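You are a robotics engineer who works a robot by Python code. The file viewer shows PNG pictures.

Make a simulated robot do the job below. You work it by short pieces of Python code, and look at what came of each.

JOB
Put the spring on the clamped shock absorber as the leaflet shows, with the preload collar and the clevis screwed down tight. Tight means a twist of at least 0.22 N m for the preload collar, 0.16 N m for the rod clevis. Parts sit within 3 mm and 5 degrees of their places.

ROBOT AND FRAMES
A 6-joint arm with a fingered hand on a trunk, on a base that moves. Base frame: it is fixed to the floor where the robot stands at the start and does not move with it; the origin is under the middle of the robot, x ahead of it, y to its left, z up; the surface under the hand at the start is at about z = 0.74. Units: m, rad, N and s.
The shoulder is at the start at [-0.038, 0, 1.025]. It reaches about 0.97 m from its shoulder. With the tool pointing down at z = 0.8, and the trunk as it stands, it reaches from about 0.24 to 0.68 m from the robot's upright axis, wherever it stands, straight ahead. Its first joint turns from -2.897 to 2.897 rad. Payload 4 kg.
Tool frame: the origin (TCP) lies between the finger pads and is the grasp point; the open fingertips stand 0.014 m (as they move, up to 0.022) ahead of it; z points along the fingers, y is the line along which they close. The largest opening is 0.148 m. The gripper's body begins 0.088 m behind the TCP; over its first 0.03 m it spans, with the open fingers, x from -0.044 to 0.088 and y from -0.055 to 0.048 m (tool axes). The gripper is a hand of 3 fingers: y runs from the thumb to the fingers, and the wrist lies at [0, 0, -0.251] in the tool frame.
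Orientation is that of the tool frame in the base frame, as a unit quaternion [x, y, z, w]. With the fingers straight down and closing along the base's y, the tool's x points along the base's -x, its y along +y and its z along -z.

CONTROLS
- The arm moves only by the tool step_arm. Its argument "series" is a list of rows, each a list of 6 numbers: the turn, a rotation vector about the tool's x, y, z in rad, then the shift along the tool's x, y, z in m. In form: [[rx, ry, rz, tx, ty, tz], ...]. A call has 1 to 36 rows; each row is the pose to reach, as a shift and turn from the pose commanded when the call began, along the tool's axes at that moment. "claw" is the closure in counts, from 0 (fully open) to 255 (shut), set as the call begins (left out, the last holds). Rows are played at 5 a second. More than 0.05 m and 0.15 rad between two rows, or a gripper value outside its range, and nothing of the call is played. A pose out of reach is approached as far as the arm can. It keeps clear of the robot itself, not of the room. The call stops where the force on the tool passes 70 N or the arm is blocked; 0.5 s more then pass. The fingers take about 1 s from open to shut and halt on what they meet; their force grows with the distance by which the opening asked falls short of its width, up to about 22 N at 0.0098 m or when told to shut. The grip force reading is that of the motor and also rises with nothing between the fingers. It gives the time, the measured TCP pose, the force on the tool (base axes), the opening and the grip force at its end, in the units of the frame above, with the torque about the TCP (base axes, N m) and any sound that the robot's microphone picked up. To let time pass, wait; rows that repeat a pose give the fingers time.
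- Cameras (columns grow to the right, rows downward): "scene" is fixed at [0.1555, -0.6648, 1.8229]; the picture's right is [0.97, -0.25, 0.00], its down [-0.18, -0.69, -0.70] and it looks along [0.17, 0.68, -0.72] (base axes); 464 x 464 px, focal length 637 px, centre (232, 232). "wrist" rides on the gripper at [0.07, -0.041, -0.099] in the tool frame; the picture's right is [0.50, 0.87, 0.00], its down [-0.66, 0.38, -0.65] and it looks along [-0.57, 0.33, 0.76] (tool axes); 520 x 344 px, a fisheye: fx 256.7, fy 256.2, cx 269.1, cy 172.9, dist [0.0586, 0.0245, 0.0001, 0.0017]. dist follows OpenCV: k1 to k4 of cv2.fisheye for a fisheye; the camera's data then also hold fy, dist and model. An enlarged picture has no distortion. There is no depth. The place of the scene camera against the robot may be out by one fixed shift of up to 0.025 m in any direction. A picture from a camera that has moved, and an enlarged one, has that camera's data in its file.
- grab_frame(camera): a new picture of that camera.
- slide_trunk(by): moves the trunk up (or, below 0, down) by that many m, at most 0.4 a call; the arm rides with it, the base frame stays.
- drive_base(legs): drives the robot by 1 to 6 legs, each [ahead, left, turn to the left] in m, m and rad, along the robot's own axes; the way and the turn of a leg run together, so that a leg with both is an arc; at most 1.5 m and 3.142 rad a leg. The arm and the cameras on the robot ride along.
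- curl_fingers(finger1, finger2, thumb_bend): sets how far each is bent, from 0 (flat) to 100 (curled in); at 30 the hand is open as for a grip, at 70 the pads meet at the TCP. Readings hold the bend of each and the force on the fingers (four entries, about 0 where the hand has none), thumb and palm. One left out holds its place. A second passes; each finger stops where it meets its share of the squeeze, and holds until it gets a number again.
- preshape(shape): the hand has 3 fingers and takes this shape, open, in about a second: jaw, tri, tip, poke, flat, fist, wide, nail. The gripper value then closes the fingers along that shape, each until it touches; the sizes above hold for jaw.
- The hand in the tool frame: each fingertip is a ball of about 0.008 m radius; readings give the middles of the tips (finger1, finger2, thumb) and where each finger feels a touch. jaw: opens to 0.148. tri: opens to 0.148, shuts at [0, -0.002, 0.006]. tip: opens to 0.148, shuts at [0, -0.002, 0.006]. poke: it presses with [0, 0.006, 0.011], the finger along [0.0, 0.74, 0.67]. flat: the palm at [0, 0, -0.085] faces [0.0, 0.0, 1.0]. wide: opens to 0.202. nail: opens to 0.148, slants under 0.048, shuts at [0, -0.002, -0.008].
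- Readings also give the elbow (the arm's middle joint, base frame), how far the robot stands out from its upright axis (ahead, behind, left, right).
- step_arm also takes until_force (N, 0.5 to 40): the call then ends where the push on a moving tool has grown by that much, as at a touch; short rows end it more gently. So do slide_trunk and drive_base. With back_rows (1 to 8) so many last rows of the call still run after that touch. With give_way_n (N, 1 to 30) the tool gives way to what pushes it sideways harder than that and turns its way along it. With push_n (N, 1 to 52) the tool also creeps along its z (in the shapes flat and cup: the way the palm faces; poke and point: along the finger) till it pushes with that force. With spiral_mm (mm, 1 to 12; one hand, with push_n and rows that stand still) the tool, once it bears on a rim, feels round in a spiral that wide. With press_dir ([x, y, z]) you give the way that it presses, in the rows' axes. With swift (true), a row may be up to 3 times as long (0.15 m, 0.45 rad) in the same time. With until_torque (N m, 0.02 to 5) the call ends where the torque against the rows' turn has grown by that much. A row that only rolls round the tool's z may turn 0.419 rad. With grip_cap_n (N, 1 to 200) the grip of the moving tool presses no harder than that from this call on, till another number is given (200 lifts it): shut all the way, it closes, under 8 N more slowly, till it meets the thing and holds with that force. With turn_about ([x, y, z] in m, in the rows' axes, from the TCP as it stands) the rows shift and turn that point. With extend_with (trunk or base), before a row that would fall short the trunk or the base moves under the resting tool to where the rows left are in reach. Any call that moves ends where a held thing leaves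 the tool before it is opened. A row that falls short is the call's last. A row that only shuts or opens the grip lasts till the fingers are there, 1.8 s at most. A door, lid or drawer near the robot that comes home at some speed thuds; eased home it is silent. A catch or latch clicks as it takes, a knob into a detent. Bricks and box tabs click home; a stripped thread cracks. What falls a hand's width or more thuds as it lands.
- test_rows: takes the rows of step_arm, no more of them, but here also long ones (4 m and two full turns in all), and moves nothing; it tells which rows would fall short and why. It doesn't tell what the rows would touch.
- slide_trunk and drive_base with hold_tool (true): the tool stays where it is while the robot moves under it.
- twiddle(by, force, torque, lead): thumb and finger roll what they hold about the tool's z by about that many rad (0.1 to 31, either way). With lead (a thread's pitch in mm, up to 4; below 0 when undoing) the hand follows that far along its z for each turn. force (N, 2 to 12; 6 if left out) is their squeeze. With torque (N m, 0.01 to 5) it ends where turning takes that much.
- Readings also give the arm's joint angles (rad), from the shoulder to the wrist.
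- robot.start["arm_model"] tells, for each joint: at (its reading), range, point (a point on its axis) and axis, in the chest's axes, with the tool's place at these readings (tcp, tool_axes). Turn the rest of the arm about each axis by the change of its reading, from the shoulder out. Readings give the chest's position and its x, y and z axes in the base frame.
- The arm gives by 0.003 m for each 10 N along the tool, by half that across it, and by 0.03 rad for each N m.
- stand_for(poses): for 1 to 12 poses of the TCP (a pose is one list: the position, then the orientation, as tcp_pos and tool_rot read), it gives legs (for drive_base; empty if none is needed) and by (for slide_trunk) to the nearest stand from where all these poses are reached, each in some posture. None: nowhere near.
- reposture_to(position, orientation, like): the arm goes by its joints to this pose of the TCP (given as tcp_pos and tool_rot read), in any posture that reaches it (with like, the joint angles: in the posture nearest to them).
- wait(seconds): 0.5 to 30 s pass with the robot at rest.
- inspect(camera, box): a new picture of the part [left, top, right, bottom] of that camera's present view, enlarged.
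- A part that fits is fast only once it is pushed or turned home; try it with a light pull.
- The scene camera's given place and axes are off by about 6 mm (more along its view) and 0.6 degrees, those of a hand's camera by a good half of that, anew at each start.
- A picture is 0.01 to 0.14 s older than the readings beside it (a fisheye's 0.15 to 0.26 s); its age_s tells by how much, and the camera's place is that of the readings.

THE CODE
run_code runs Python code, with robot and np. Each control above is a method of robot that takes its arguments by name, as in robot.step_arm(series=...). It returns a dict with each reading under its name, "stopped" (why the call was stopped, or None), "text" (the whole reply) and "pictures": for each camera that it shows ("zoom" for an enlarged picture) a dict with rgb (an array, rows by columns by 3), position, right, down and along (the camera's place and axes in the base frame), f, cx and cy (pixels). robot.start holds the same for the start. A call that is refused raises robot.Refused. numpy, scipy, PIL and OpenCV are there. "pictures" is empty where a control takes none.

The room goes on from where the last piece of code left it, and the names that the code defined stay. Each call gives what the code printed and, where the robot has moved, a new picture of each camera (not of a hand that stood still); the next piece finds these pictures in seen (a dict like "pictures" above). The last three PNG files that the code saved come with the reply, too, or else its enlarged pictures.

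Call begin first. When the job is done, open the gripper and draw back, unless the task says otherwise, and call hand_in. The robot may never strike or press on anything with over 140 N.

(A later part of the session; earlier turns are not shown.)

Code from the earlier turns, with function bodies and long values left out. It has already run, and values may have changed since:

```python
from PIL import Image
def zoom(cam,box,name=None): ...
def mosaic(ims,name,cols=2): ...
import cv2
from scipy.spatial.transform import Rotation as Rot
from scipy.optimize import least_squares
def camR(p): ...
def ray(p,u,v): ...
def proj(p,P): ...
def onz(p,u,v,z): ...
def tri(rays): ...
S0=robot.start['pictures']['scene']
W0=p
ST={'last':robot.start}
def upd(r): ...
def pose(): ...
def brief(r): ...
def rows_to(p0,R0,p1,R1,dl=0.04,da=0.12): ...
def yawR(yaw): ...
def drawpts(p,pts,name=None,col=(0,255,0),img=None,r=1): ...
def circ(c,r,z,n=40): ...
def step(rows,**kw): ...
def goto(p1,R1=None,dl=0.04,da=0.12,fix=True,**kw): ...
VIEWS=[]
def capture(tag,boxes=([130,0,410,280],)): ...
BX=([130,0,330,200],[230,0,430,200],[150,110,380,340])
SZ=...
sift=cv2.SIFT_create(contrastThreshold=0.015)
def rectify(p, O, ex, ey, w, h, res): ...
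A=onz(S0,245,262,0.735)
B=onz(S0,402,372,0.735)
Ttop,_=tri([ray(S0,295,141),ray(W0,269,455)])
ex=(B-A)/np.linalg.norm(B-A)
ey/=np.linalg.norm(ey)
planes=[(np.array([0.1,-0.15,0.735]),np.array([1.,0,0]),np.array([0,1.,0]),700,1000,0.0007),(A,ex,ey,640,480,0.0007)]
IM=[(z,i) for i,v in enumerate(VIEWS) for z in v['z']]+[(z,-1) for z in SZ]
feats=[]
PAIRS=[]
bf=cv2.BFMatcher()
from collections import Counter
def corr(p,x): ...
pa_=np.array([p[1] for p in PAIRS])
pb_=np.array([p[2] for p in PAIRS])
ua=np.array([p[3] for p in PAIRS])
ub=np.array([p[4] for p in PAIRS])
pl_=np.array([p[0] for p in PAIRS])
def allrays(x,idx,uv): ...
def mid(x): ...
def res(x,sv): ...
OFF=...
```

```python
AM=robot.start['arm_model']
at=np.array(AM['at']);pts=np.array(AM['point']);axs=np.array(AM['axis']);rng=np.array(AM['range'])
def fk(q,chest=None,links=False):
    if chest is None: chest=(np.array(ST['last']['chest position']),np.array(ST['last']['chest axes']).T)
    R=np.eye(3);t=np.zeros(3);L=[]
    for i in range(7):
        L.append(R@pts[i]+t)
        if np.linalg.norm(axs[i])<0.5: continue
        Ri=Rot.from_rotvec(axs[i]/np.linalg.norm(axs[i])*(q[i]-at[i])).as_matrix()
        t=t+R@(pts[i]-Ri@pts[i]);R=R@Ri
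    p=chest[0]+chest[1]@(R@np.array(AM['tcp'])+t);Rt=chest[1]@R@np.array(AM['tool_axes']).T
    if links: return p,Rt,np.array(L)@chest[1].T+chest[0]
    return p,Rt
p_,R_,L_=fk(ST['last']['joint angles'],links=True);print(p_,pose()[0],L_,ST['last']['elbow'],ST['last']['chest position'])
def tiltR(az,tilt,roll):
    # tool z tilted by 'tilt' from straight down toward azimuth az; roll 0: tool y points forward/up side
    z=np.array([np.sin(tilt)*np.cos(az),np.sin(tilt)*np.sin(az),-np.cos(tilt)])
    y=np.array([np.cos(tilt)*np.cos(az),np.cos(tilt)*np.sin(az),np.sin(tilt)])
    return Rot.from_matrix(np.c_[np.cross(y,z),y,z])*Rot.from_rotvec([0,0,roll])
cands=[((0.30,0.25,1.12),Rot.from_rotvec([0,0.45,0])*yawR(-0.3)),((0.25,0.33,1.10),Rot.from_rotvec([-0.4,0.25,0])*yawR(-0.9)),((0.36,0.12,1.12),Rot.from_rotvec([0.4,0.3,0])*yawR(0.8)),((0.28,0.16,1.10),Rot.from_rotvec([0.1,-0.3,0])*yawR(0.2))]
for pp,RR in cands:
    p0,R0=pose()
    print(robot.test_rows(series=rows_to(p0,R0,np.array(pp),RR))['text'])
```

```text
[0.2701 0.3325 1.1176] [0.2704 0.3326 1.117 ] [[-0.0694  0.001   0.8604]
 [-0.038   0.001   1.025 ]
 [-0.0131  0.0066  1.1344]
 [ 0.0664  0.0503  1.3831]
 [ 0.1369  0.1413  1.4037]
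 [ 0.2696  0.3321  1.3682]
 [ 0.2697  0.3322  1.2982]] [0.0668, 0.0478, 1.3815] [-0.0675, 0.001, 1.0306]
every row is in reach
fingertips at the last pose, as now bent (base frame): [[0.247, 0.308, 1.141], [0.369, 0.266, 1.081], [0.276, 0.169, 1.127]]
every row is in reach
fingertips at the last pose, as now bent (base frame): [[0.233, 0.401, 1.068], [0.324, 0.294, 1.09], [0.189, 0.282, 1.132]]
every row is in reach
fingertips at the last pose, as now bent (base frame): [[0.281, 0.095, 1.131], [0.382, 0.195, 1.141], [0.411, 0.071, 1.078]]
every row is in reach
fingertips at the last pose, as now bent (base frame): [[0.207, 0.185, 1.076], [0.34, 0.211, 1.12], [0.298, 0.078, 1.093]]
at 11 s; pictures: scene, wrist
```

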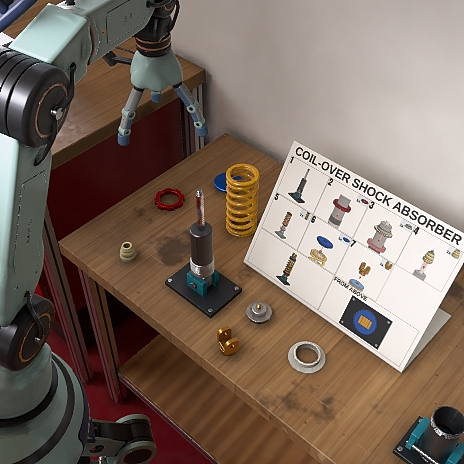

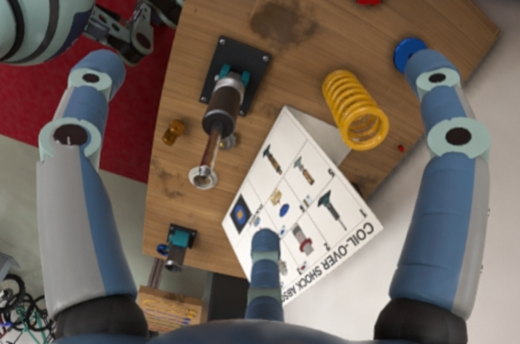

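```python
for i,(pp,RR) in enumerate(cands):
    r=goto(np.array(pp),RR,fix=False); brief(r)
    robot.wait(seconds=0.7)
    capture('t%d'%i,BX)
mosaic([v['raw']['rgb'] for v in VIEWS[5:]],'a.png')
def build_pairs():
    global IM,PAIRS,pa_,pb_,ua,ub,pl_
    IM=[(z,i) for i,v in enumerate(VIEWS) for z in v['z']]+[(z,-1) for z in SZ]
    feats=[]
    for pl in planes:
        F=[]
        for z,vi in IM:
            im,m,H=rectify(z,*pl)
            m=cv2.erode(m,np.ones((15,15),np.uint8))
            g=cv2.createCLAHE(2.0,(8,8)).apply(cv2.cvtColor(im,cv2.COLOR_RGB2GRAY))
            k,d=sift.detectAndCompute(g,m)
            xy=np.array([a.pt for a in k]).reshape(-1,2)
            h=np.c_[xy,np.ones(len(xy))]@H.T
            F.append((xy,d,h[:,:2]/h[:,2:]))
        feats.append(F)
    PAIRS=[]
    for pi,F in enumerate(feats):
      for a in range(len(IM)):
        for b in range(a+1,len(IM)):
            if IM[a][1]==IM[b][1] or F[a][1] is None or F[b][1] is None or len(F[a][0])<5 or len(F[b][0])<5: continue
            ms=[m for m,n in bf.knnMatch(F[a][1],F[b][1],k=2) if m.distance<0.75*n.distance and np.linalg.norm(F[a][0][m.queryIdx]-F[b][0][m.trainIdx])<30]
            if len(ms)<8: continue
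            pa=np.array([F[a][0][m.queryIdx] for m in ms]);pb=np.array([F[b][0][m.trainIdx] for m in ms])
            M,inl=cv2.estimateAffine2D(pa,pb,ransacReprojThreshold=1.5)
            if M is None or inl.sum()<8: continue
            good=[m for m,o in zip(ms,inl[:,0]) if o]
            good=good[::max(1,len(good)//30)]
            for m in good: PAIRS.append((pi,a,b,F[a][2][m.queryIdx],F[b][2][m.trainIdx]))
    pa_=np.array([p[1] for p in PAIRS]);pb_=np.array([p[2] for p in PAIRS]);ua=np.array([p[3] for p in PAIRS]);ub=np.array([p[4] for p in PAIRS]);pl_=np.array([p[0] for p in PAIRS])
    print(len(PAIRS))
build_pairs()
```

```text
{'time_s': 12.7, 'stopped': None, 'tcp_pos': [0.2994, 0.2484, 1.123], 'tool_rot': [0.147, 0.964, -0.033, -0.22], 'ft_force': [0.6, -0.4, 0.3], 'ft_torque': [0.04, 0.0, -0.02], 'grip_width': 0.1481, 'grasp_force': 0.1, 'joint angles': [-0.581, 0.188, 0.0, 1.374, 0.147, 1.798, -0.67]}
{'time_s': 15.8, 'stopped': None, 'tcp_pos': [0.2476, 0.3311, 1.0991], 'tool_rot': [0.423, 0.876, -0.232, -0.024], 'ft_force': [0.9, -0.5, 0.8], 'ft_torque': [0.04, -0.03, 0.05], 'grip_width': 0.1481, 'grasp_force': 0.1, 'joint angles': [-0.984, 0.358, 0.0, 1.265, -0.166, 1.885, 0.332]}
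{'time_s': 20.8, 'stopped': None, 'tcp_pos': [0.3614, 0.12, 1.1214], 'tool_rot': [-0.377, 0.892, 0.241, -0.06], 'ft_force': [0.4, -0.7, -0.2], 'ft_torque': [0.02, -0.01, -0.05], 'grip_width': 0.1481, 'grasp_force': 0.0, 'joint angles': [-0.056, 0.056, 0.0, 1.545, 0.401, 1.641, -2.346]}
{'time_s': 23.9, 'stopped': None, 'tcp_pos': [0.2813, 0.1611, 1.1], 'tool_rot': [-0.101, 0.982, 0.034, 0.155], 'ft_force': [0.9, 1.0, -0.2], 'ft_torque': [0.02, 0.0, 0.04], 'grip_width': 0.1481, 'grasp_force': 0.1, 'joint angles': [-0.644, -0.426, 0.0, 2.115, -0.246, 1.007, -1.056]}
13951
at 25 s; pictures: scene, wrist, a.png
```

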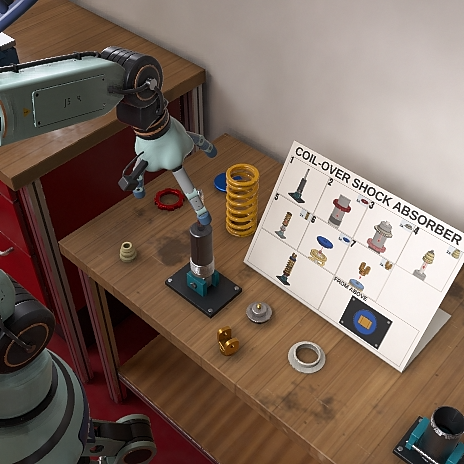

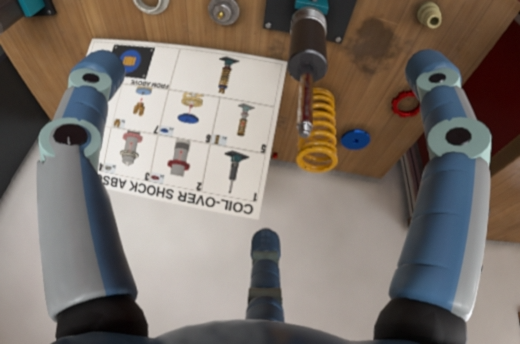

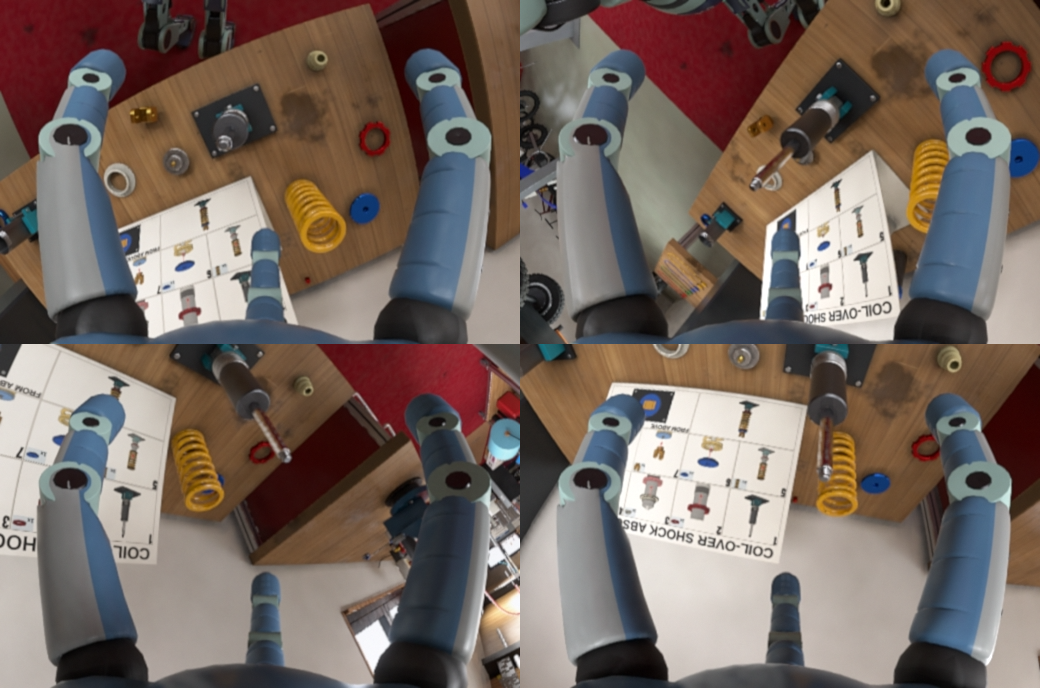

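```python
NV=len(VIEWS)
for OFF in (0.5,):
  for sv in [(1e-5,1e-5),(0.0005,0.0003),(0.005,0.003)]:
    sol=least_squares(res,np.zeros(12+6*NV),args=(sv,),loss='soft_l1',f_scale=0.5,x_scale=0.001,max_nfev=30)
    e,P,nn=mid(sol.x)
    s=(pl_==0)&(nn>0.2)&(abs(P[:,2]-np.median(P[pl_==0,2]))<0.003)
    c=np.linalg.lstsq(np.c_[P[s,0]-0.3,P[s,1]-0.2,np.ones(s.sum())],P[s,2],rcond=None)[0]
    print(OFF,sv,sol.x[:12],'med',np.median(abs(e))*1000,'table',c)
    if sv[0]>1e-4: print(sol.x[12:].reshape(-1,6))
for v in VIEWS:
    z=v['z'][0]; print(v['R'].inv().apply(z['position']-v['p']), z['age_s'])
```

```text
0.5 (1e-05, 1e-05) [-0.0026  0.0008  0.0013  0.0014  0.0064  0.0055  0.0043  0.0015 -0.0021  0.0012 -0.0037 -0.0001] med 0.22038975608103514 table [0.0003 0.0011 0.7372]
0.5 (0.0005, 0.0003) [-0.0034  0.0021  0.0001  0.0013  0.0069  0.0108  0.0051  0.0026 -0.0053 -0.0019 -0.0071  0.0341] med 0.15520011861356978 table [0.0011 0.001  0.7459]
[[ 0.0002 -0.0005  0.0001 -0.0008 -0.0014  0.0003]
 [ 0.0007  0.0001 -0.0015 -0.0017 -0.0017 -0.0013]
 [-0.0024  0.     -0.0005  0.0001  0.0013 -0.0001]
 [-0.0001  0.      0.0014  0.0028  0.0003  0.    ]
 [-0.0005 -0.0002 -0.0002 -0.0005 -0.     -0.0002]
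 [ 0.0003 -0.0001  0.0001 -0.0001  0.     -0.0012]
 [ 0.0004  0.001   0.001   0.0006 -0.      0.001 ]
 [-0.      0.0001  0.0004 -0.     -0.0002  0.0013]
 [-0.0003  0.0001 -0.0005  0.0004  0.0007  0.0001]]
0.5 (0.005, 0.003) [-0.0023  0.0008  0.0006 -0.0125  0.0273  0.2198  0.0016  0.002  -0.0027 -0.0157 -0.1207  1.0482] med 0.02076585326383978 table [ 0.0011 -0.0002  1.0189]
[[ 0.0002 -0.0002  0.      0.0002 -0.0292  0.0232]
 [ 0.0008  0.0006 -0.0011 -0.083  -0.0602 -0.0658]
 [-0.0019  0.      0.     -0.0119  0.0363  0.0177]
 [ 0.0005 -0.0004  0.0008  0.1214 -0.0122 -0.0277]
 [-0.0016 -0.0003 -0.0005 -0.0022  0.0218  0.0018]
 [ 0.0003 -0.0002  0.0005 -0.0042  0.0119 -0.0422]
 [ 0.      0.0005  0.0004 -0.      0.0447  0.0004]
 [-0.0001  0.0004  0.0011  0.0069 -0.0202  0.0161]
 [-0.      0.0002 -0.0008  0.0252  0.0015 -0.0004]]
[ 0.068  -0.0398 -0.097 ] 0.243
[ 0.0701 -0.0405 -0.0983] 0.225
[ 0.0696 -0.0412 -0.0955] 0.223
[ 0.071  -0.0414 -0.096 ] 0.221
[ 0.068  -0.0405 -0.0981] 0.219
[ 0.0699 -0.0404 -0.0978] 0.234
[ 0.0691 -0.04   -0.0987] 0.215
[ 0.0714 -0.0419 -0.0987] 0.245
[ 0.0712 -0.0415 -0.0968] 0.226
at 25 s; pictures: none, as the robot has not moved
```

```python
W00=robot.start['pictures']['wrist']
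Rtc=Rot.from_matrix(Rot.from_quat([0,1,0,0]).as_matrix().T@camR(W00))
ptc=np.array([0.07,-0.041,-0.099])
for v in VIEWS:
    z=v['z'][0]; Rc=Rot.from_matrix(camR(z))
    pf,Rf=fk(v['q'],chest=(np.array([-0.0675,0.001,1.0306]),np.array(robot.start['chest axes']).T))
    print((v['R'].inv()*Rc*Rtc.inv()).as_rotvec(), pf-v['p'],(v['R'].inv()*Rot.from_matrix(Rf)).as_rotvec())
def fromtool(z,p,R):
    q=dict(z); q['position']=p+R.apply(ptc); q['right'],q['down'],q['along']=(R*Rtc).as_matrix().T; return q
def mid(x):
    Oa,Da=allrays(x,pa_,ua);Ob,Db=allrays(x,pb_,ub)
    n=np.cross(Da,Db);nn=np.linalg.norm(n,axis=1)
    w=Ob-Oa
    e=(w*n).sum(1)/nn
    t=(np.cross(w,Db)*n).sum(1)/nn**2
    return e*0.45/np.clip(t,0.02,2),Oa+Da*t[:,None],nn
IM0=list(IM)
for mode in ('cam','tool','toolpos'):
  if mode=='cam': IM=IM0
  elif mode=='tool': IM=[(z if vi<0 else fromtool(z,VIEWS[vi]['p'],VIEWS[vi]['R']),vi) for z,vi in IM0]
  else: IM=[(z if vi<0 else fromtool(z,VIEWS[vi]['p'],Rot.from_matrix(camR(z))*Rtc.inv()),vi) for z,vi in IM0]
  for sv in [(1e-6,1e-6),(0.001,0.001)]:
    sol=least_squares(res,np.zeros(12+6*NV),args=(sv,),loss='soft_l1',f_scale=0.5,x_scale=0.001,max_nfev=20)
    e,P,nn=mid(sol.x)
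    s=(pl_==0)&(nn>0.2)&(abs(P[:,2]-np.median(P[pl_==0,2]))<0.003)
    c=np.linalg.lstsq(np.c_[P[s,0]-0.3,P[s,1]-0.2,np.ones(s.sum())],P[s,2],rcond=None)[0]
    print(mode,sv,sol.x[:12],'med',np.median(abs(e))*1000,'table',c)
    if sv[0]>1e-4: print(sol.x[12:].reshape(-1,6).std(0))
```

```text
[-0. -0.  0.] [ 0.001   0.0009 -0.0005] [0.0005 0.0007 0.0001]
[ 0.0011 -0.0024  0.001 ] [0.0002 0.0014 0.001 ] [-0.0001 -0.0028 -0.0006]
[-0.0005  0.0018 -0.0021] [-0.0007  0.0014 -0.0009] [-0.001   0.001  -0.0007]
[-0.001  -0.0029 -0.0004] [-0.0001  0.0014 -0.0004] [-0.0025 -0.0026  0.0001]
[-0.0009  0.      0.0013] [-0.0003 -0.      0.0005] [ 0.001  -0.0013  0.001 ]
[-0.0006 -0.0002 -0.0015] [-0.0005  0.0018  0.0017] [-0.0003 -0.0004 -0.0003]
[ 0.0007 -0.0002  0.0015] [0.0005 0.0011 0.    ] [0.0011 0.0009 0.0023]
[ 0.0018 -0.0011  0.0012] [ 0.0006 -0.0007  0.    ] [0.0012 0.0002 0.0007]
[ 0.0016 -0.0001  0.0003] [-0.0002  0.0006  0.0003] [ 0.0015  0.0003 -0.0007]
cam (1e-06, 1e-06) [-0.0029  0.0003  0.0015  0.0016  0.0056  0.0062  0.0041  0.0017 -0.0008  0.0013 -0.0031 -0.0004] med 0.3899316651566506 table [0.0002 0.0009 0.7368]
cam (0.001, 0.001) [-0.0032  0.0019  0.      0.0014  0.0063  0.0054  0.0049  0.0027 -0.0053 -0.0015 -0.0041  0.0065] med 0.13827851655129453 table [0.0011 0.0009 0.7384]
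[0.0009 0.0005 0.0007 0.0004 0.0006 0.0006]
tool (1e-06, 1e-06) [-0.0035  0.0011 -0.0006  0.0027  0.0063  0.0067  0.0055  0.0013 -0.0012  0.0012 -0.0043 -0.0004] med 0.4970531766686409 table [-0.0014  0.0008  0.7401]
tool (0.001, 0.001) [-0.0032  0.0025 -0.0015  0.002   0.0066  0.0048  0.0046  0.0011 -0.0063 -0.0002 -0.0062  0.0034] med 0.13854489669392883 table [0.0008 0.0009 0.7398]
[0.0008 0.0009 0.0009 0.0006 0.0005 0.0006]
toolpos (1e-06, 1e-06) [-0.0042  0.0009 -0.0009  0.0027  0.0063  0.0054  0.006   0.0012 -0.0014  0.0011 -0.0047 -0.0005] med 0.449841912728559 table [-0.0027  0.0005  0.7403]
toolpos (0.001, 0.001) [-0.0031  0.0015 -0.0001  0.0023  0.0067  0.005   0.0044  0.0031 -0.0053 -0.0025 -0.0064  0.0038] med 0.13841111033991688 table [0.0013 0.0003 0.7399]
[0.0008 0.0005 0.0007 0.0005 0.0005 0.0006]
at 25 s; pictures: none, as the robot has not moved
```

```python
def fuse(z,p,R):
    Rc=Rot.from_matrix(camR(z)); Rt=R*Rtc
    Rm=Rt*Rot.from_rotvec((Rt.inv()*Rc).as_rotvec()*0.6)
    q=dict(z); q['position']=0.5*(np.array(z['position'])+p+R.apply(ptc)); q['right'],q['down'],q['along']=Rm.as_matrix().T; return q
IM=[(z if vi<0 else fuse(z,VIEWS[vi]['p'],VIEWS[vi]['R']),vi) for z,vi in IM0]
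sol=least_squares(res,np.zeros(12+6*NV),args=((0.001,0.0006),),loss='soft_l1',f_scale=0.5,x_scale=0.001,max_nfev=30)
XC=sol.x; e,P,nn=mid(XC)
s=(pl_==0)&(nn>0.2)&(abs(P[:,2]-np.median(P[pl_==0,2]))<0.003)
print(XC[:12],np.median(abs(e)),np.linalg.lstsq(np.c_[P[s,0]-0.3,P[s,1]-0.2,np.ones(s.sum())],P[s,2],rcond=None)[0]); print(XC[12:].reshape(-1,6))
def off(q):
    q=dict(q); q['cx']=q['cx']-0.5; q['cy']=q['cy']-0.5; return q
def SC(z): return off(corr(z,XC[6:12]))
def WC(z,p=None,R=None):
    if p is None: p,R=pose()
    return off(corr(fuse(z,p,R),XC[:6]))
CV={}
for z,vi in IM:
    if vi>=0: CV.setdefault(vi,[]).append(off(corr(z,XC[:6]+XC[12+6*vi:18+6*vi])))
mosaic([CV[i][k]['rgb'] for i,k in [(0,0),(4,0),(5,0),(6,1)]],'a.png')
mosaic([CV[i][k]['rgb'] for i,k in [(2,1),(7,1),(8,1),(3,1)]],'b.png')
```

```text
[-0.0033  0.002  -0.0004  0.0019  0.0066  0.0054  0.0047  0.0023 -0.0055 -0.0014 -0.0054  0.0062] 0.00013813646051338791 [0.001  0.0008 0.7395]
[[ 0.0002 -0.0003  0.0001 -0.0006 -0.      0.0003]
 [ 0.0001  0.0006 -0.0012  0.0001  0.0002 -0.0001]
 [-0.0016  0.0009 -0.0007  0.0003 -0.0001  0.    ]
 [-0.0004 -0.0005  0.0008  0.0001  0.0001  0.0006]
 [-0.0009 -0.0006  0.0001 -0.0005 -0.     -0.0004]
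 [ 0.001   0.0003 -0.0001  0.0005 -0.0001 -0.0005]
 [ 0.0007  0.0006  0.001   0.0004 -0.0005  0.0005]
 [-0.     -0.0001  0.0004 -0.0002  0.0001 -0.    ]
 [ 0.0001 -0.0003 -0.0007 -0.0002  0.0001 -0.0001]]
at 25 s; pictures: a.png, b.png
```

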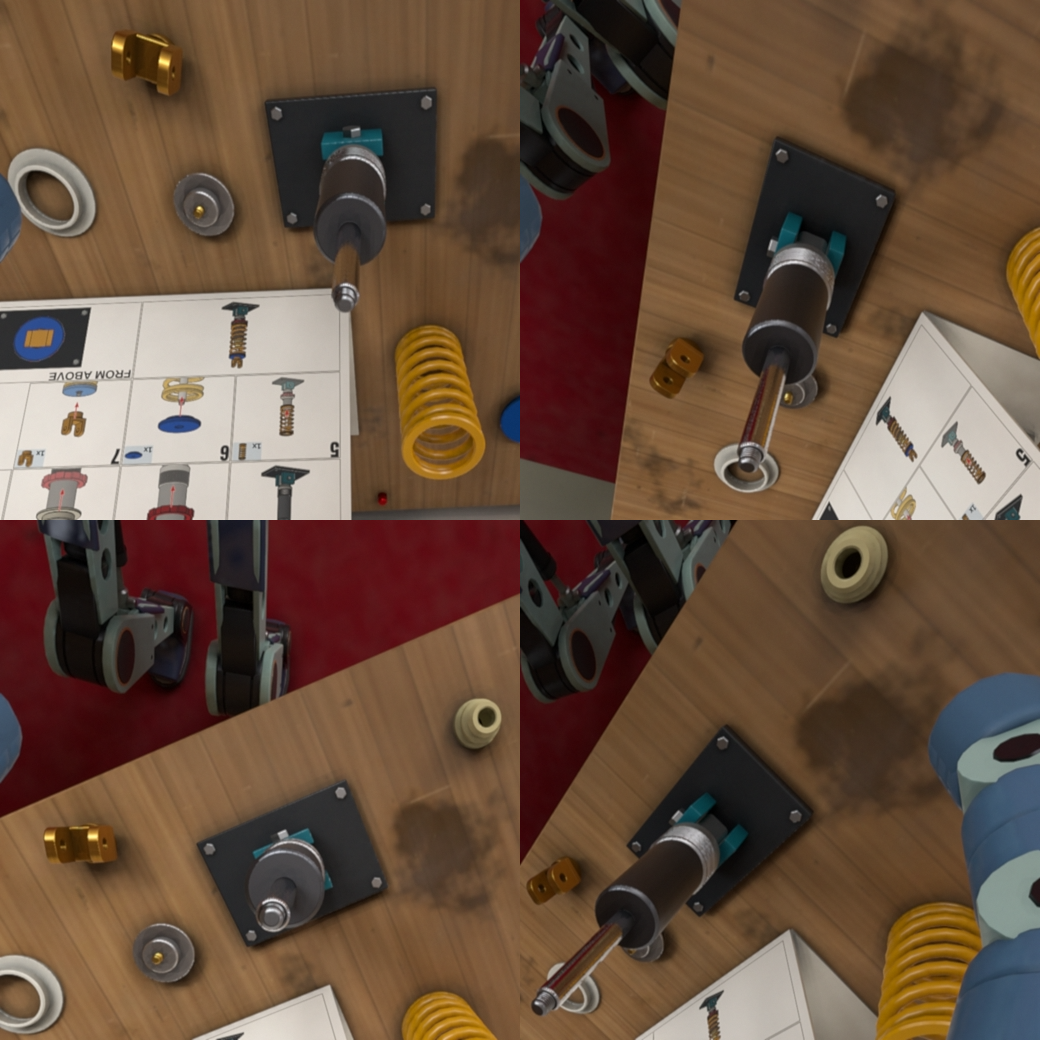

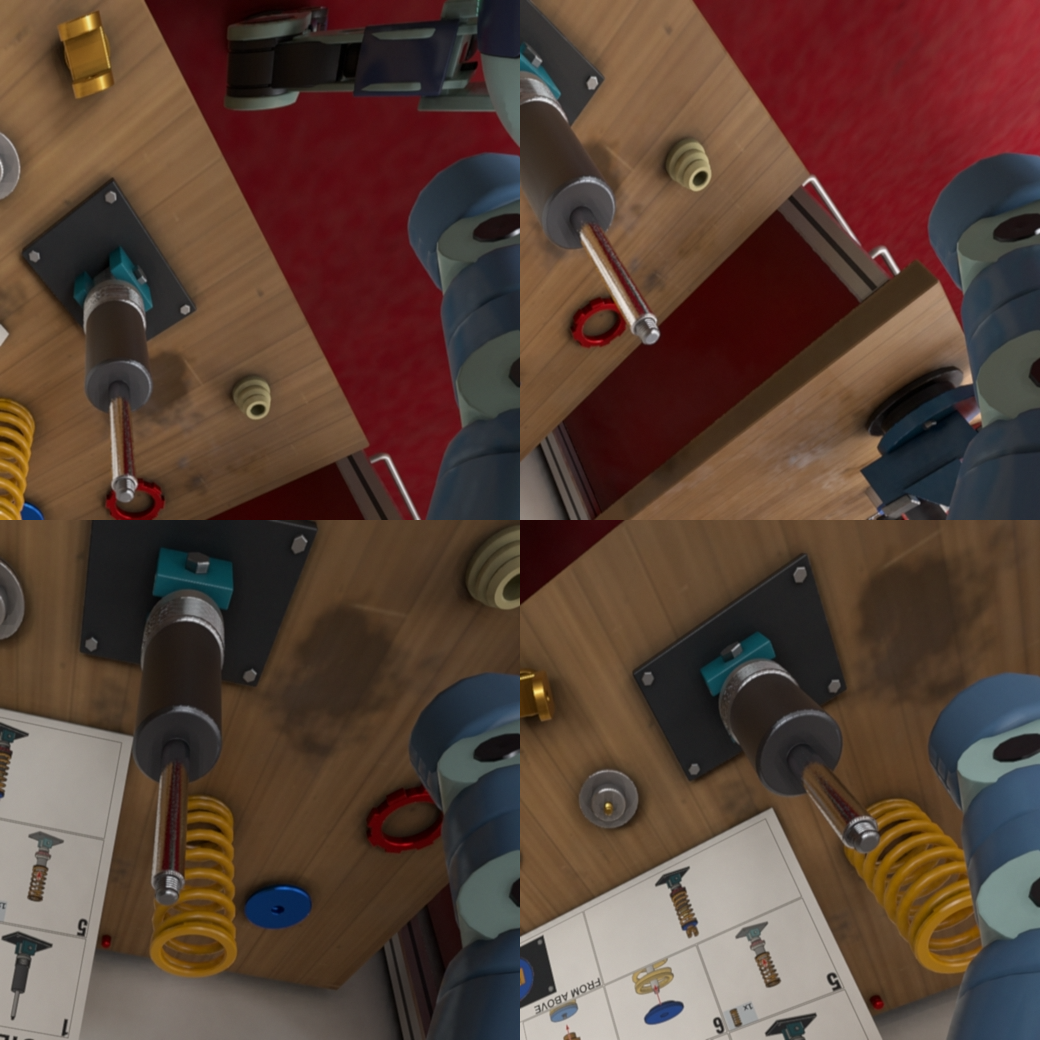

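```python
obs=[((0,0),(345.5,301)),((4,0),(748-520,464)),((5,0),(271,916-520)),((6,1),(541-520,1004-520)),((2,1),(125,494)),((7,1),(652-520,336)),((8,1),(168,895-520)),((3,1),(868-520,842-520))]
print(tri([ray(CV[i][k],*uv) for (i,k),uv in obs]))
B1=tri([ray(CV[0][0],426,102.5),ray(CV[4][0],782-520,156),ray(CV[5][0],341,792-520),ray(CV[6][1],722.5-520,743-520),ray(CV[2][1],186,310),ray(CV[3][1],800-520,575-520)])
B2=tri([ray(CV[0][0],277,114),ray(CV[4][0],745-520,296),ray(CV[5][0],209.5,849-520),ray(CV[6][1],636-520,847-520),ray(CV[2][1],111,197),ray(CV[3][1],648-520,678-520)])
B3=tri([ray(CV[0][0],292,218.5),ray(CV[4][0],831-520,329),ray(CV[5][0],251.5,936-520),ray(CV[6][1],698-520,906.5-520),ray(CV[2][1],35,256.5),ray(CV[3][1],693.5-520,770-520)])
B4=tri([ray(CV[0][0],426,209.5),ray(CV[4][0],882-520,201),ray(CV[5][0],377,883-520),ray(CV[6][1],801-520,816.5-520),ray(CV[3][1],835-520,686.5-520)])
for b in (B1,B2,B3,B4): print(b[0],np.round(b[1],4))
print((B1[0]+B2[0]+B3[0]+B4[0])/4, np.degrees(np.arctan2(*(B4[0]+B3[0]-B1[0]-B2[0])[[1,0]])),np.linalg.norm(B1[0]-B2[0]),np.linalg.norm(B1[0]-B4[0]))
```

```text
(array([0.3181, 0.224 , 1.0238]), [0.00044280961188978174, 0.0005531730904785719, 0.0004856111288844842, 0.0014770992730655688, 0.0005896737409608444, 0.0009071236745550083, 0.0002862814328203295, 0.0010271314877534396])
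[0.2503 0.2523 0.7544] [0.0004 0.0004 0.0003 0.0005 0.001  0.0004]
[0.3182 0.1508 0.7535] [0.0003 0.0006 0.0001 0.0003 0.0007 0.0003]
[0.3867 0.196  0.7537] [0.0002 0.0005 0.0005 0.0006 0.0009 0.0009]
[0.32   0.2992 0.7502] [0.0006 0.0018 0.0005 0.0022 0.0004]
[0.3188 0.2246 0.7529] 33.70304117117568 0.1221648973741841 0.08411040994018855
at 25 s; pictures: none, as the robot has not moved
```

```python
AX=np.array([0.3184,0.2241])
r=goto(np.array([0.25,0.30,1.17]),yawR(-0.2),fix=False)
def szoom(P,size):
    uv=proj(SC(S0),P)[0]; h=size/2
    return SC(zoom('scene',[uv[0]-h,uv[1]-h,uv[0]+h,uv[1]+h]))
def up2(p,k=2):
    q=dict(p); q['rgb']=cv2.resize(p['rgb'],None,fx=k,fy=k,interpolation=cv2.INTER_CUBIC); q['f']=p['f']*k; q['cx']=(p['cx']+0.5)*k-0.5; q['cy']=(p['cy']+0.5)*k-0.5; return q
def overlay(p,c,circs,k=1,n=36):
    q=up2(p,k) if k>1 else p
    im=np.ascontiguousarray(q['rgb'].copy())
    for r_,z_ in circs: drawpts(q,circ(c,r_,z_,n),img=im,r=0.7)
    return im
zs=[szoom([*AX,z],s) for z,s in [(1.012,24),(0.93,40),(0.83,40),(0.79,60)]]
prof=[(0.004,1.0235),(0.0065,1.014),(0.02,0.93),(0.021,0.84),(0.021,0.815),(0.021,0.805)]
mosaic([overlay(z,AX,prof) for z in zs],'a.png')
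```

```text
at 27 s; pictures: scene, wrist, a.png
```

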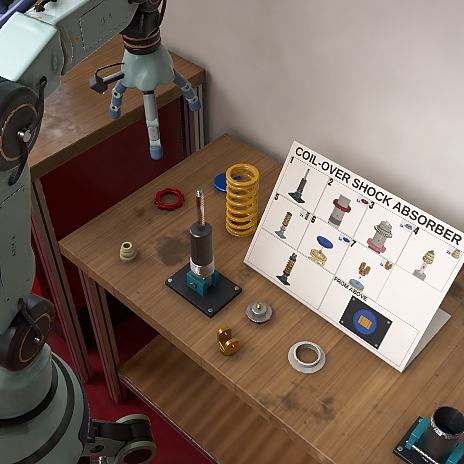

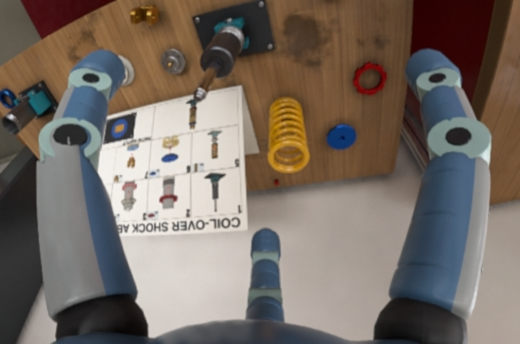

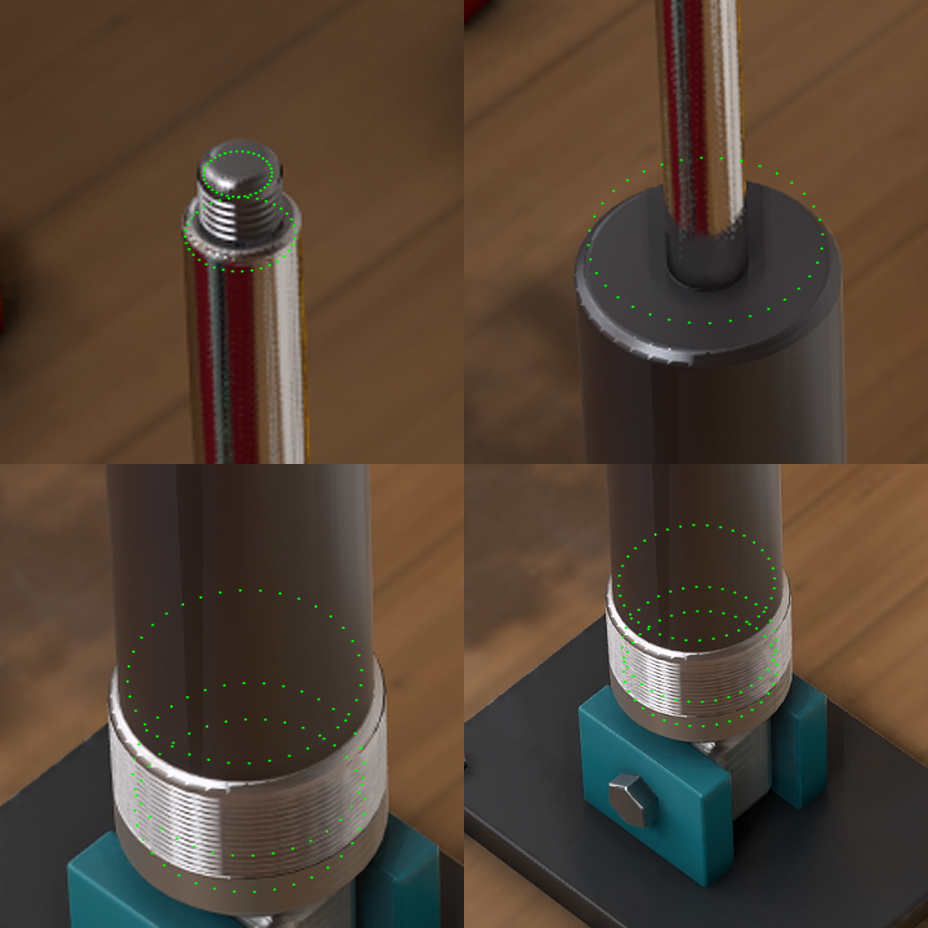

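```python
S=SC(S0)
ZT=0.7397
loc={'collar':onz(S,169.5,197.5,ZT+0.01),'bump':onz(S,126.7,245.3,ZT+0.035),'seat':onz(S,307.2,352.8,ZT+0.016),'spring':onz(S,242.6,174.5,0.895),'clevis':onz(S,228.5,349,ZT+0.005),'blue':onz(S,227,181.5,ZT+0.012)}
print(loc)
PZ={n:szoom([*loc[n][:2],z],s) for n,z,s in [('collar',0.745,38),('bump',0.755,30),('seat',0.745,46),('spring',0.815,86),('clevis',0.765,42),('blue',0.745,40)]}
mosaic([PZ[n]['rgb'] for n in ('collar','bump','seat','clevis')],'a.png')
# wrist views with those parts
w1=WC(zoom('wrist',[320,30,420,130]));w2=WC(zoom('wrist',[300,95,380,175]));w3=WC(zoom('wrist',[240,85,340,185]));w4=WC(zoom('wrist',[110,0,190,80]))
mosaic([w['rgb'] for w in (w1,w2,w3,w4)],'b.png')
mosaic([PZ[n]['rgb'] for n in ('spring','blue')],'c.png')
```

```text
{'collar': array([0.2978, 0.5191, 0.7497]), 'bump': array([0.1725, 0.3571, 0.7747]), 'seat': array([ 0.481 , -0.0013,  0.7557]), 'spring': array([0.4511, 0.3963, 0.895 ]), 'clevis': array([0.3337, 0.0519, 0.7447]), 'blue': array([0.4509, 0.5418, 0.7517])}
at 27 s; pictures: a.png, b.png, c.png
```

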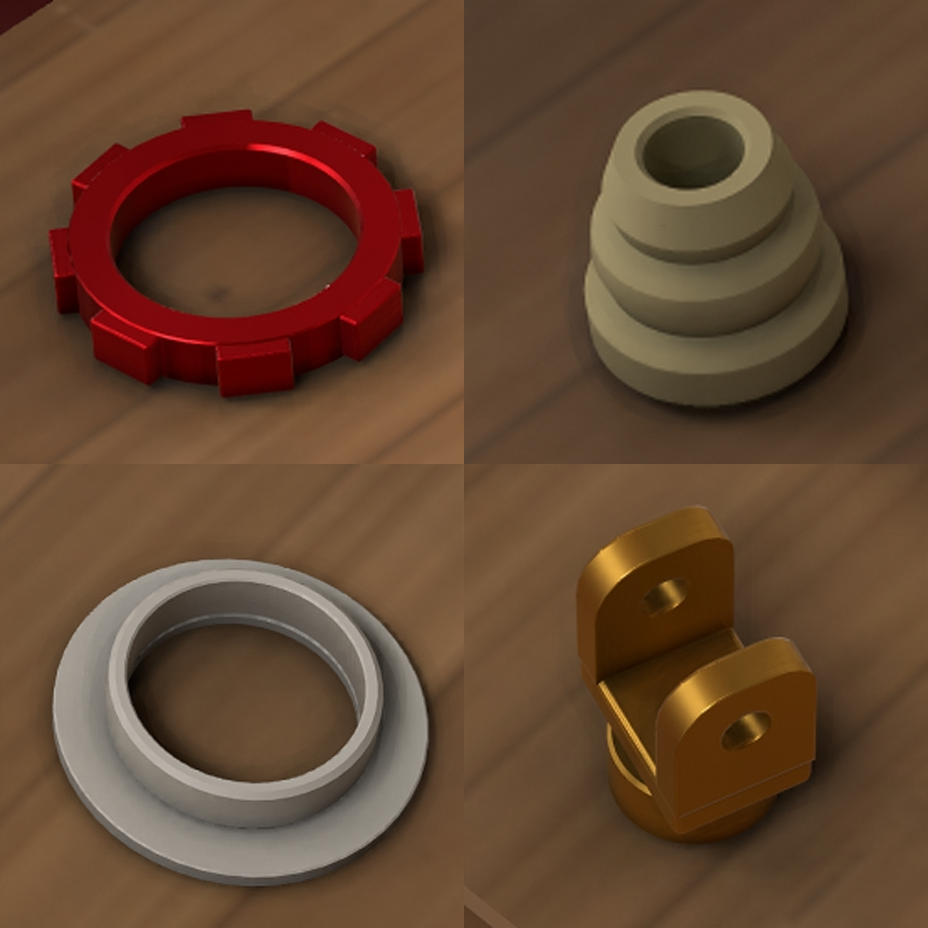

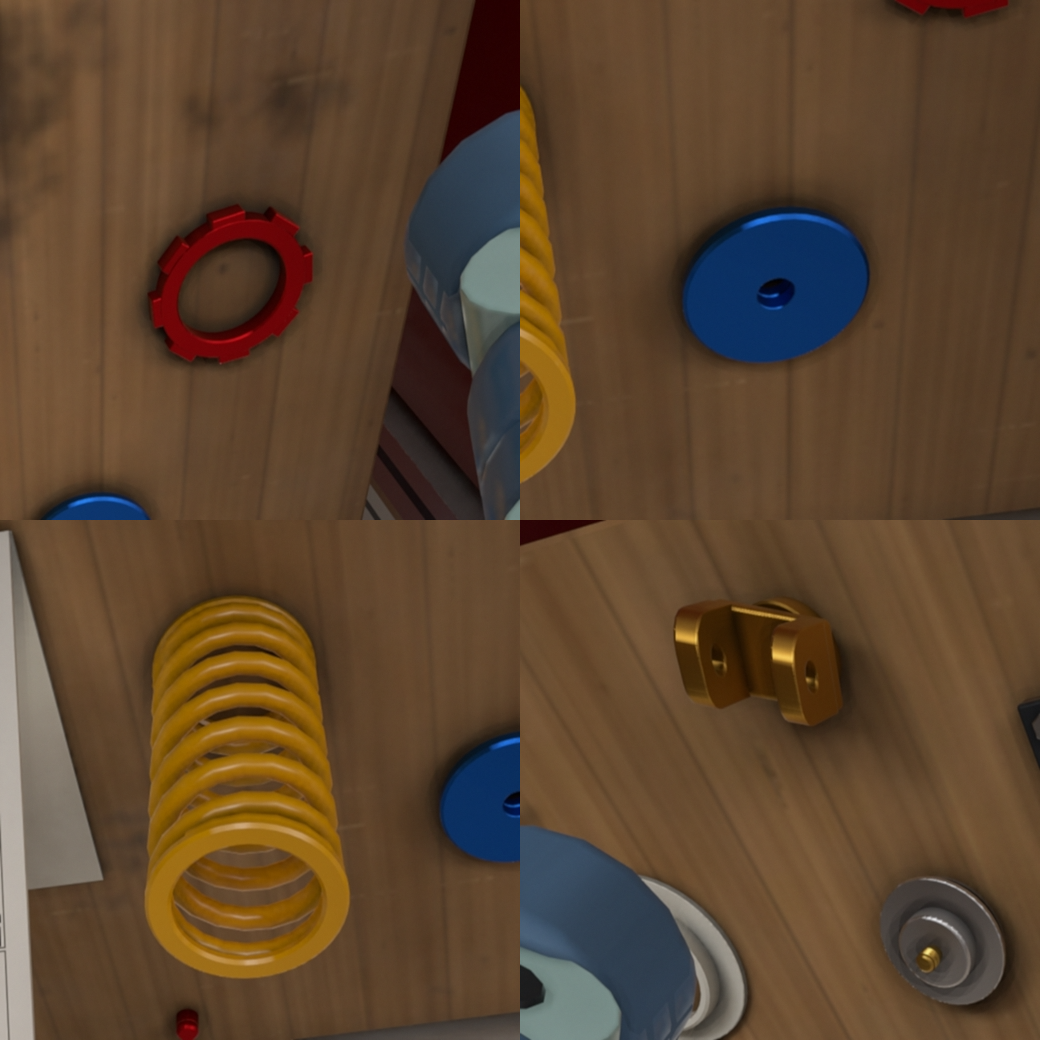

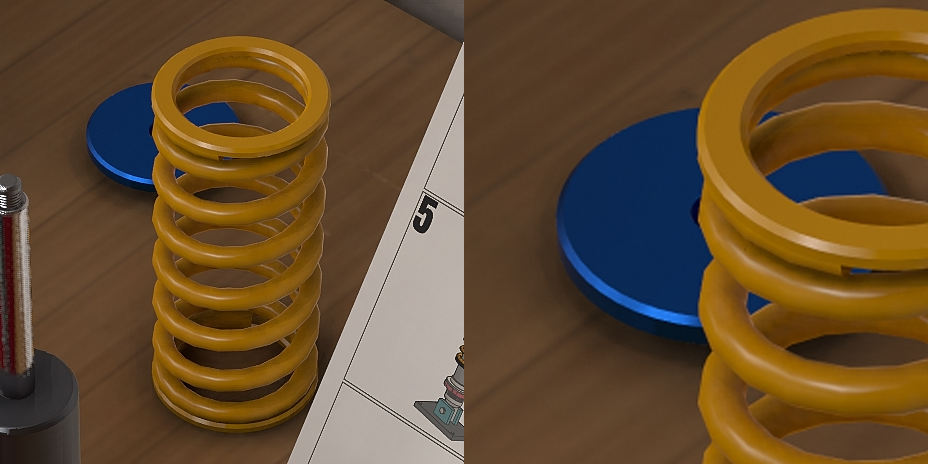

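```python
def fitcirc(obs,z0=None,zfix=None,rfix=None):
    rays=[ray(p,u,v) for p,uvs in obs for u,v in uvs]
    O=np.array([r[0] for r in rays]);D=np.array([r[1] for r in rays])
    z0=z0 if zfix is None else zfix
    P=O+D*((z0-O[:,2])/D[:,2])[:,None]; c=P.mean(0)
    def f(x):
        z=x[3] if zfix is None else zfix
        P=O+D*((z-O[:,2])/D[:,2])[:,None]
        return np.hypot(P[:,0]-x[0],P[:,1]-x[1])-(x[2] if rfix is None else rfix)
    s=least_squares(f,[c[0],c[1],np.linalg.norm(P-c,axis=1).mean(),z0],x_scale=0.001)
    return s.x,np.abs(s.fun).max()
sh=lambda L,dx,dy:[(u-dx,v-dy) for u,v in L]
print('collar inner top',fitcirc([(PZ['collar'],[(108,245),(235,148),(362,220),(240,319),(150,175),(330,280),(150,300)]),(w1,[(177,305),(245,240),(287,265),(215,340),(262,320),(200,262)])],0.75))
print('collar outer top',fitcirc([(PZ['collar'],[(190,343),(320,325),(402,258),(85,293),(280,120),(150,137),(390,175),(70,210)])],zfix=0.7515))
for uv in [(217,347),(291,341),(293,385),(218,395),(50,230),(413,190),(182,117),(251,109),(95,321),(148,345),(356,321),(402,291)]: print(uv,onz(PZ['collar'],*uv,0.7515))
print('blue',fitcirc([(PZ['blue'],sh([(558,215),(600,138),(690,107),(585,285),(690,328),(860,165)],464,0)),(w2,sh([(683,295),(790,212),(869,275),(762,363),(720,235),(840,335)],520,0))],0.75))
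print('blue hole',fitcirc([(w2,sh([(757,295),(777,278),(795,291),(774,309)],520,0))],zfix=0.752))
print('spring out',fitcirc([(PZ['spring'],[(152,95),(240,36),(331,95),(240,155),(180,52),(305,136)]),(w3,sh([(145,897),(245,826),(350,897),(247,978)],0,520))],0.9))
print('spring in',fitcirc([(PZ['spring'],[(175,93),(240,49),(308,93),(240,137)]),(w3,sh([(171,900),(245,846),(324,900),(247,958)],0,520))],0.9))
print('seat top out',fitcirc([(PZ['seat'],sh([(110,672),(230,569),(382,690),(260,798)],0,464))],zfix=0.754))
print('seat top in',fitcirc([(PZ['seat'],sh([(128,672),(232,582),(364,685),(258,783)],0,464))],zfix=0.754))
print('seat flange',fitcirc([(PZ['seat'],sh([(53,700),(228,559),(428,730),(255,876),(110,820),(380,835)],0,464))],zfix=0.7437))
print('bump top',fitcirc([(PZ['bump'],sh([(613,145),(695,90),(774,143),(692,205)],464,0))],zfix=0.775))
print('bump hole',fitcirc([(PZ['bump'],sh([(642,150),(695,115),(745,148),(692,188)],464,0))],zfix=0.775))
print('bump bottom',fitcirc([(PZ['bump'],sh([(590,335),(705,406),(845,322),(630,387),(800,380)],464,0))],zfix=0.7405))
print('clevis bottom',fitcirc([(PZ['clevis'],sh([(608,780),(630,822),(690,843),(750,828),(773,805)],464,464))],zfix=0.7405))
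print('clevis holes',tri([ray(PZ['clevis'],745-464,730-464),ray(w4,712-520,660-520)]))
```

```text
collar inner top (array([0.2963, 0.5208, 0.0254, 0.7485]), np.float64(0.0012226265240716273))
collar outer top (array([0.2962, 0.5181, 0.0346, 0.7515]), np.float64(0.0006165444323118913))
(217, 347) [0.2863 0.4846 0.7515]
(291, 341) [0.301  0.4828 0.7515]
(293, 385) [0.2991 0.4701 0.7515]
(218, 395) [0.2841 0.4708 0.7515]
(50, 230) [0.2594 0.527  0.7515]
(413, 190) [0.3335 0.5214 0.7515]
(182, 117) [0.2914 0.5548 0.7515]
(251, 109) [0.3057 0.5539 0.7515]
(95, 321) [0.2638 0.498  0.7515]
(148, 345) [0.273  0.4885 0.7515]
(356, 321) [0.3148 0.4855 0.7515]
(402, 291) [0.3255 0.492  0.7515]
blue (array([0.4526, 0.5408, 0.0372, 0.7535]), np.float64(0.0020516721256203727))
blue hole (array([0.4551, 0.5429, 0.0077, 0.752 ]), np.float64(0.00011245592346270823))
spring out (array([0.4484, 0.3886, 0.0369, 0.9034]), np.float64(0.0011206346587805324))
spring in (array([0.4479, 0.3885, 0.0274, 0.904 ]), np.float64(0.0013794154567681426))
seat top out (array([ 0.4807, -0.0009,  0.0266,  0.754 ]), np.float64(3.0383845640261087e-05))
seat top in (array([ 0.4808, -0.0008,  0.0232,  0.754 ]), np.float64(0.00010298434400848877))
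seat flange (array([ 0.4804, -0.0015,  0.0369,  0.7437]), np.float64(0.00018790683075772113))
bump top (array([0.1718, 0.3577, 0.0117, 0.775 ]), np.float64(7.798319691055926e-05))
bump hole (array([0.1718, 0.3569, 0.0074, 0.775 ]), np.float64(8.433853046684123e-05))
bump bottom (array([0.1717, 0.357 , 0.0191, 0.7405]), np.float64(0.00018437984051622794))
clevis bottom (array([0.3323, 0.0549, 0.0161, 0.7405]), np.float64(0.0002606233866441071))
clevis holes (array([0.3367, 0.039 , 0.7731]), [0.0009009558908439852, 0.0009009558908439614])
at 27 s; pictures: none, as the robot has not moved
```

```python
ims=[];FT={}
def hz(size=170):
    p,R=pose(); return szoom(p+R.apply([0,0,-0.05]),size)
r=goto(np.array([0.25,0.22,1.17]),yawR(1.3),fix=False)
for b in (0,10,20,30,40,50,60,70,80,90,100):
    r=upd(robot.curl_fingers(thumb_bend=b))
    print(b,r['bend'],r['fingertips'],r['finger forces'],r['stopped'])
    FT[b]=r['fingertips'][2]
    if b in (0,10,30,50,70,100): ims.append(hz()['rgb'])
mosaic(ims,'a.png',3)
print(r['text'])
```

```text
0 [30.0, 30.0, 1.0] [[0.0711, 0.041, 0.0054], [-0.071, 0.0408, 0.0064], [-0.0008, -0.1125, -0.0141]] [0.0, 0.1, 0.1, 0.0, 0.0, 0.0] None
10 [30.0, 30.0, 10.0] [[0.0711, 0.041, 0.0054], [-0.071, 0.0408, 0.0064], [0.0005, -0.104, -0.0075]] [0.0, 0.2, 0.1, 0.0, 0.0, 0.1] None
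20 [30.0, 30.0, 21.0] [[0.0711, 0.041, 0.0054], [-0.071, 0.0408, 0.0064], [0.0006, -0.0931, 0.0005]] [0.0, 0.0, 0.0, 0.0, 0.1, 0.0] None
30 [30.0, 30.0, 27.0] [[0.0711, 0.041, 0.0054], [-0.071, 0.0408, 0.0064], [0.0002, -0.0827, 0.0053]] [0.1, 0.1, 0.0, 0.0, 0.1, 0.0] None
40 [30.0, 30.0, 32.0] [[0.0711, 0.041, 0.0054], [-0.071, 0.0408, 0.0064], [-0.0001, -0.0763, 0.0056]] [0.0, 0.1, 0.1, 0.1, 0.0, 0.1] None
50 [30.0, 30.0, 38.0] [[0.0711, 0.041, 0.0054], [-0.071, 0.0408, 0.0064], [-0.0001, -0.0498, 0.0081]] [0.0, 0.0, 0.1, 0.0, 0.0, 0.0] None
60 [30.0, 30.0, 60.0] [[0.0711, 0.041, 0.0054], [-0.071, 0.0408, 0.0064], [0.0004, -0.0256, 0.0051]] [0.1, 0.1, 0.0, 0.0, 0.0, 0.1] None
70 [30.0, 30.0, 70.0] [[0.0711, 0.041, 0.0054], [-0.071, 0.0408, 0.0064], [0.0001, -0.0079, 0.0053]] [0.0, 0.0, 0.0, 0.0, 0.0, 0.0] None
80 [30.0, 30.0, 81.0] [[0.0711, 0.041, 0.0054], [-0.071, 0.0408, 0.0064], [0.0004, 0.0094, -0.0055]] [0.0, 0.0, 0.1, 0.0, 0.1, 0.0] None
90 [30.0, 30.0, 93.0] [[0.0711, 0.041, 0.0054], [-0.071, 0.0408, 0.0064], [0.0003, 0.0215, -0.0211]] [0.0, 0.1, 0.0, 0.0, 0.1, 0.0] None
100 [30.0, 30.0, 100.0] [[0.0711, 0.041, 0.0054], [-0.071, 0.0408, 0.0064], [-0.0003, 0.0284, -0.0395]] [0.0, 0.0, 0.0, 0.0, 0.1, 0.1] None
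time_s: 41.0
tcp_pos: [0.2509, 0.2191, 1.1718]
tool_rot: [-0.607, 0.795, 0.004, 0.001]
ft_force: [0.2, -0.7, 0.3]
mean force: [0.14, 0.28, 0.18]
ft_torque: [0.02, 0.02, -0.03]
grip_width: 0.0701
grasp_force: 0.0
shape: fingers
bend: [30.0, 30.0, 100.0]
finger forces: [0.0, 0.0, 0.0, 0.0, 0.1, 0.1]
fingertips: [[0.0711, 0.041, 0.0054], [-0.071, 0.0408, 0.0064], [-0.0003, 0.0284, -0.0395]]
joint angles: [-0.803, -0.202, 0.0, 1.681, -0.129, 1.529, -2.077]
elbow: [0.0065, -0.0282, 1.3989]
trunk travel left (down, up): [-0.175, 0.142]
robot x, y, heading: [-0.0, -0.0004, 0.005]
stands out: [0.306, 0.313, 0.334, 0.26]
chest position: [-0.0675, 0.0011, 1.0306]
chest axes: [[0.9823, 0.0, -0.1875], [0.0, 1.0, 0.0], [0.1875, 0.0, 0.9823]]
at 41 s; pictures: scene, wrist, a.png
```

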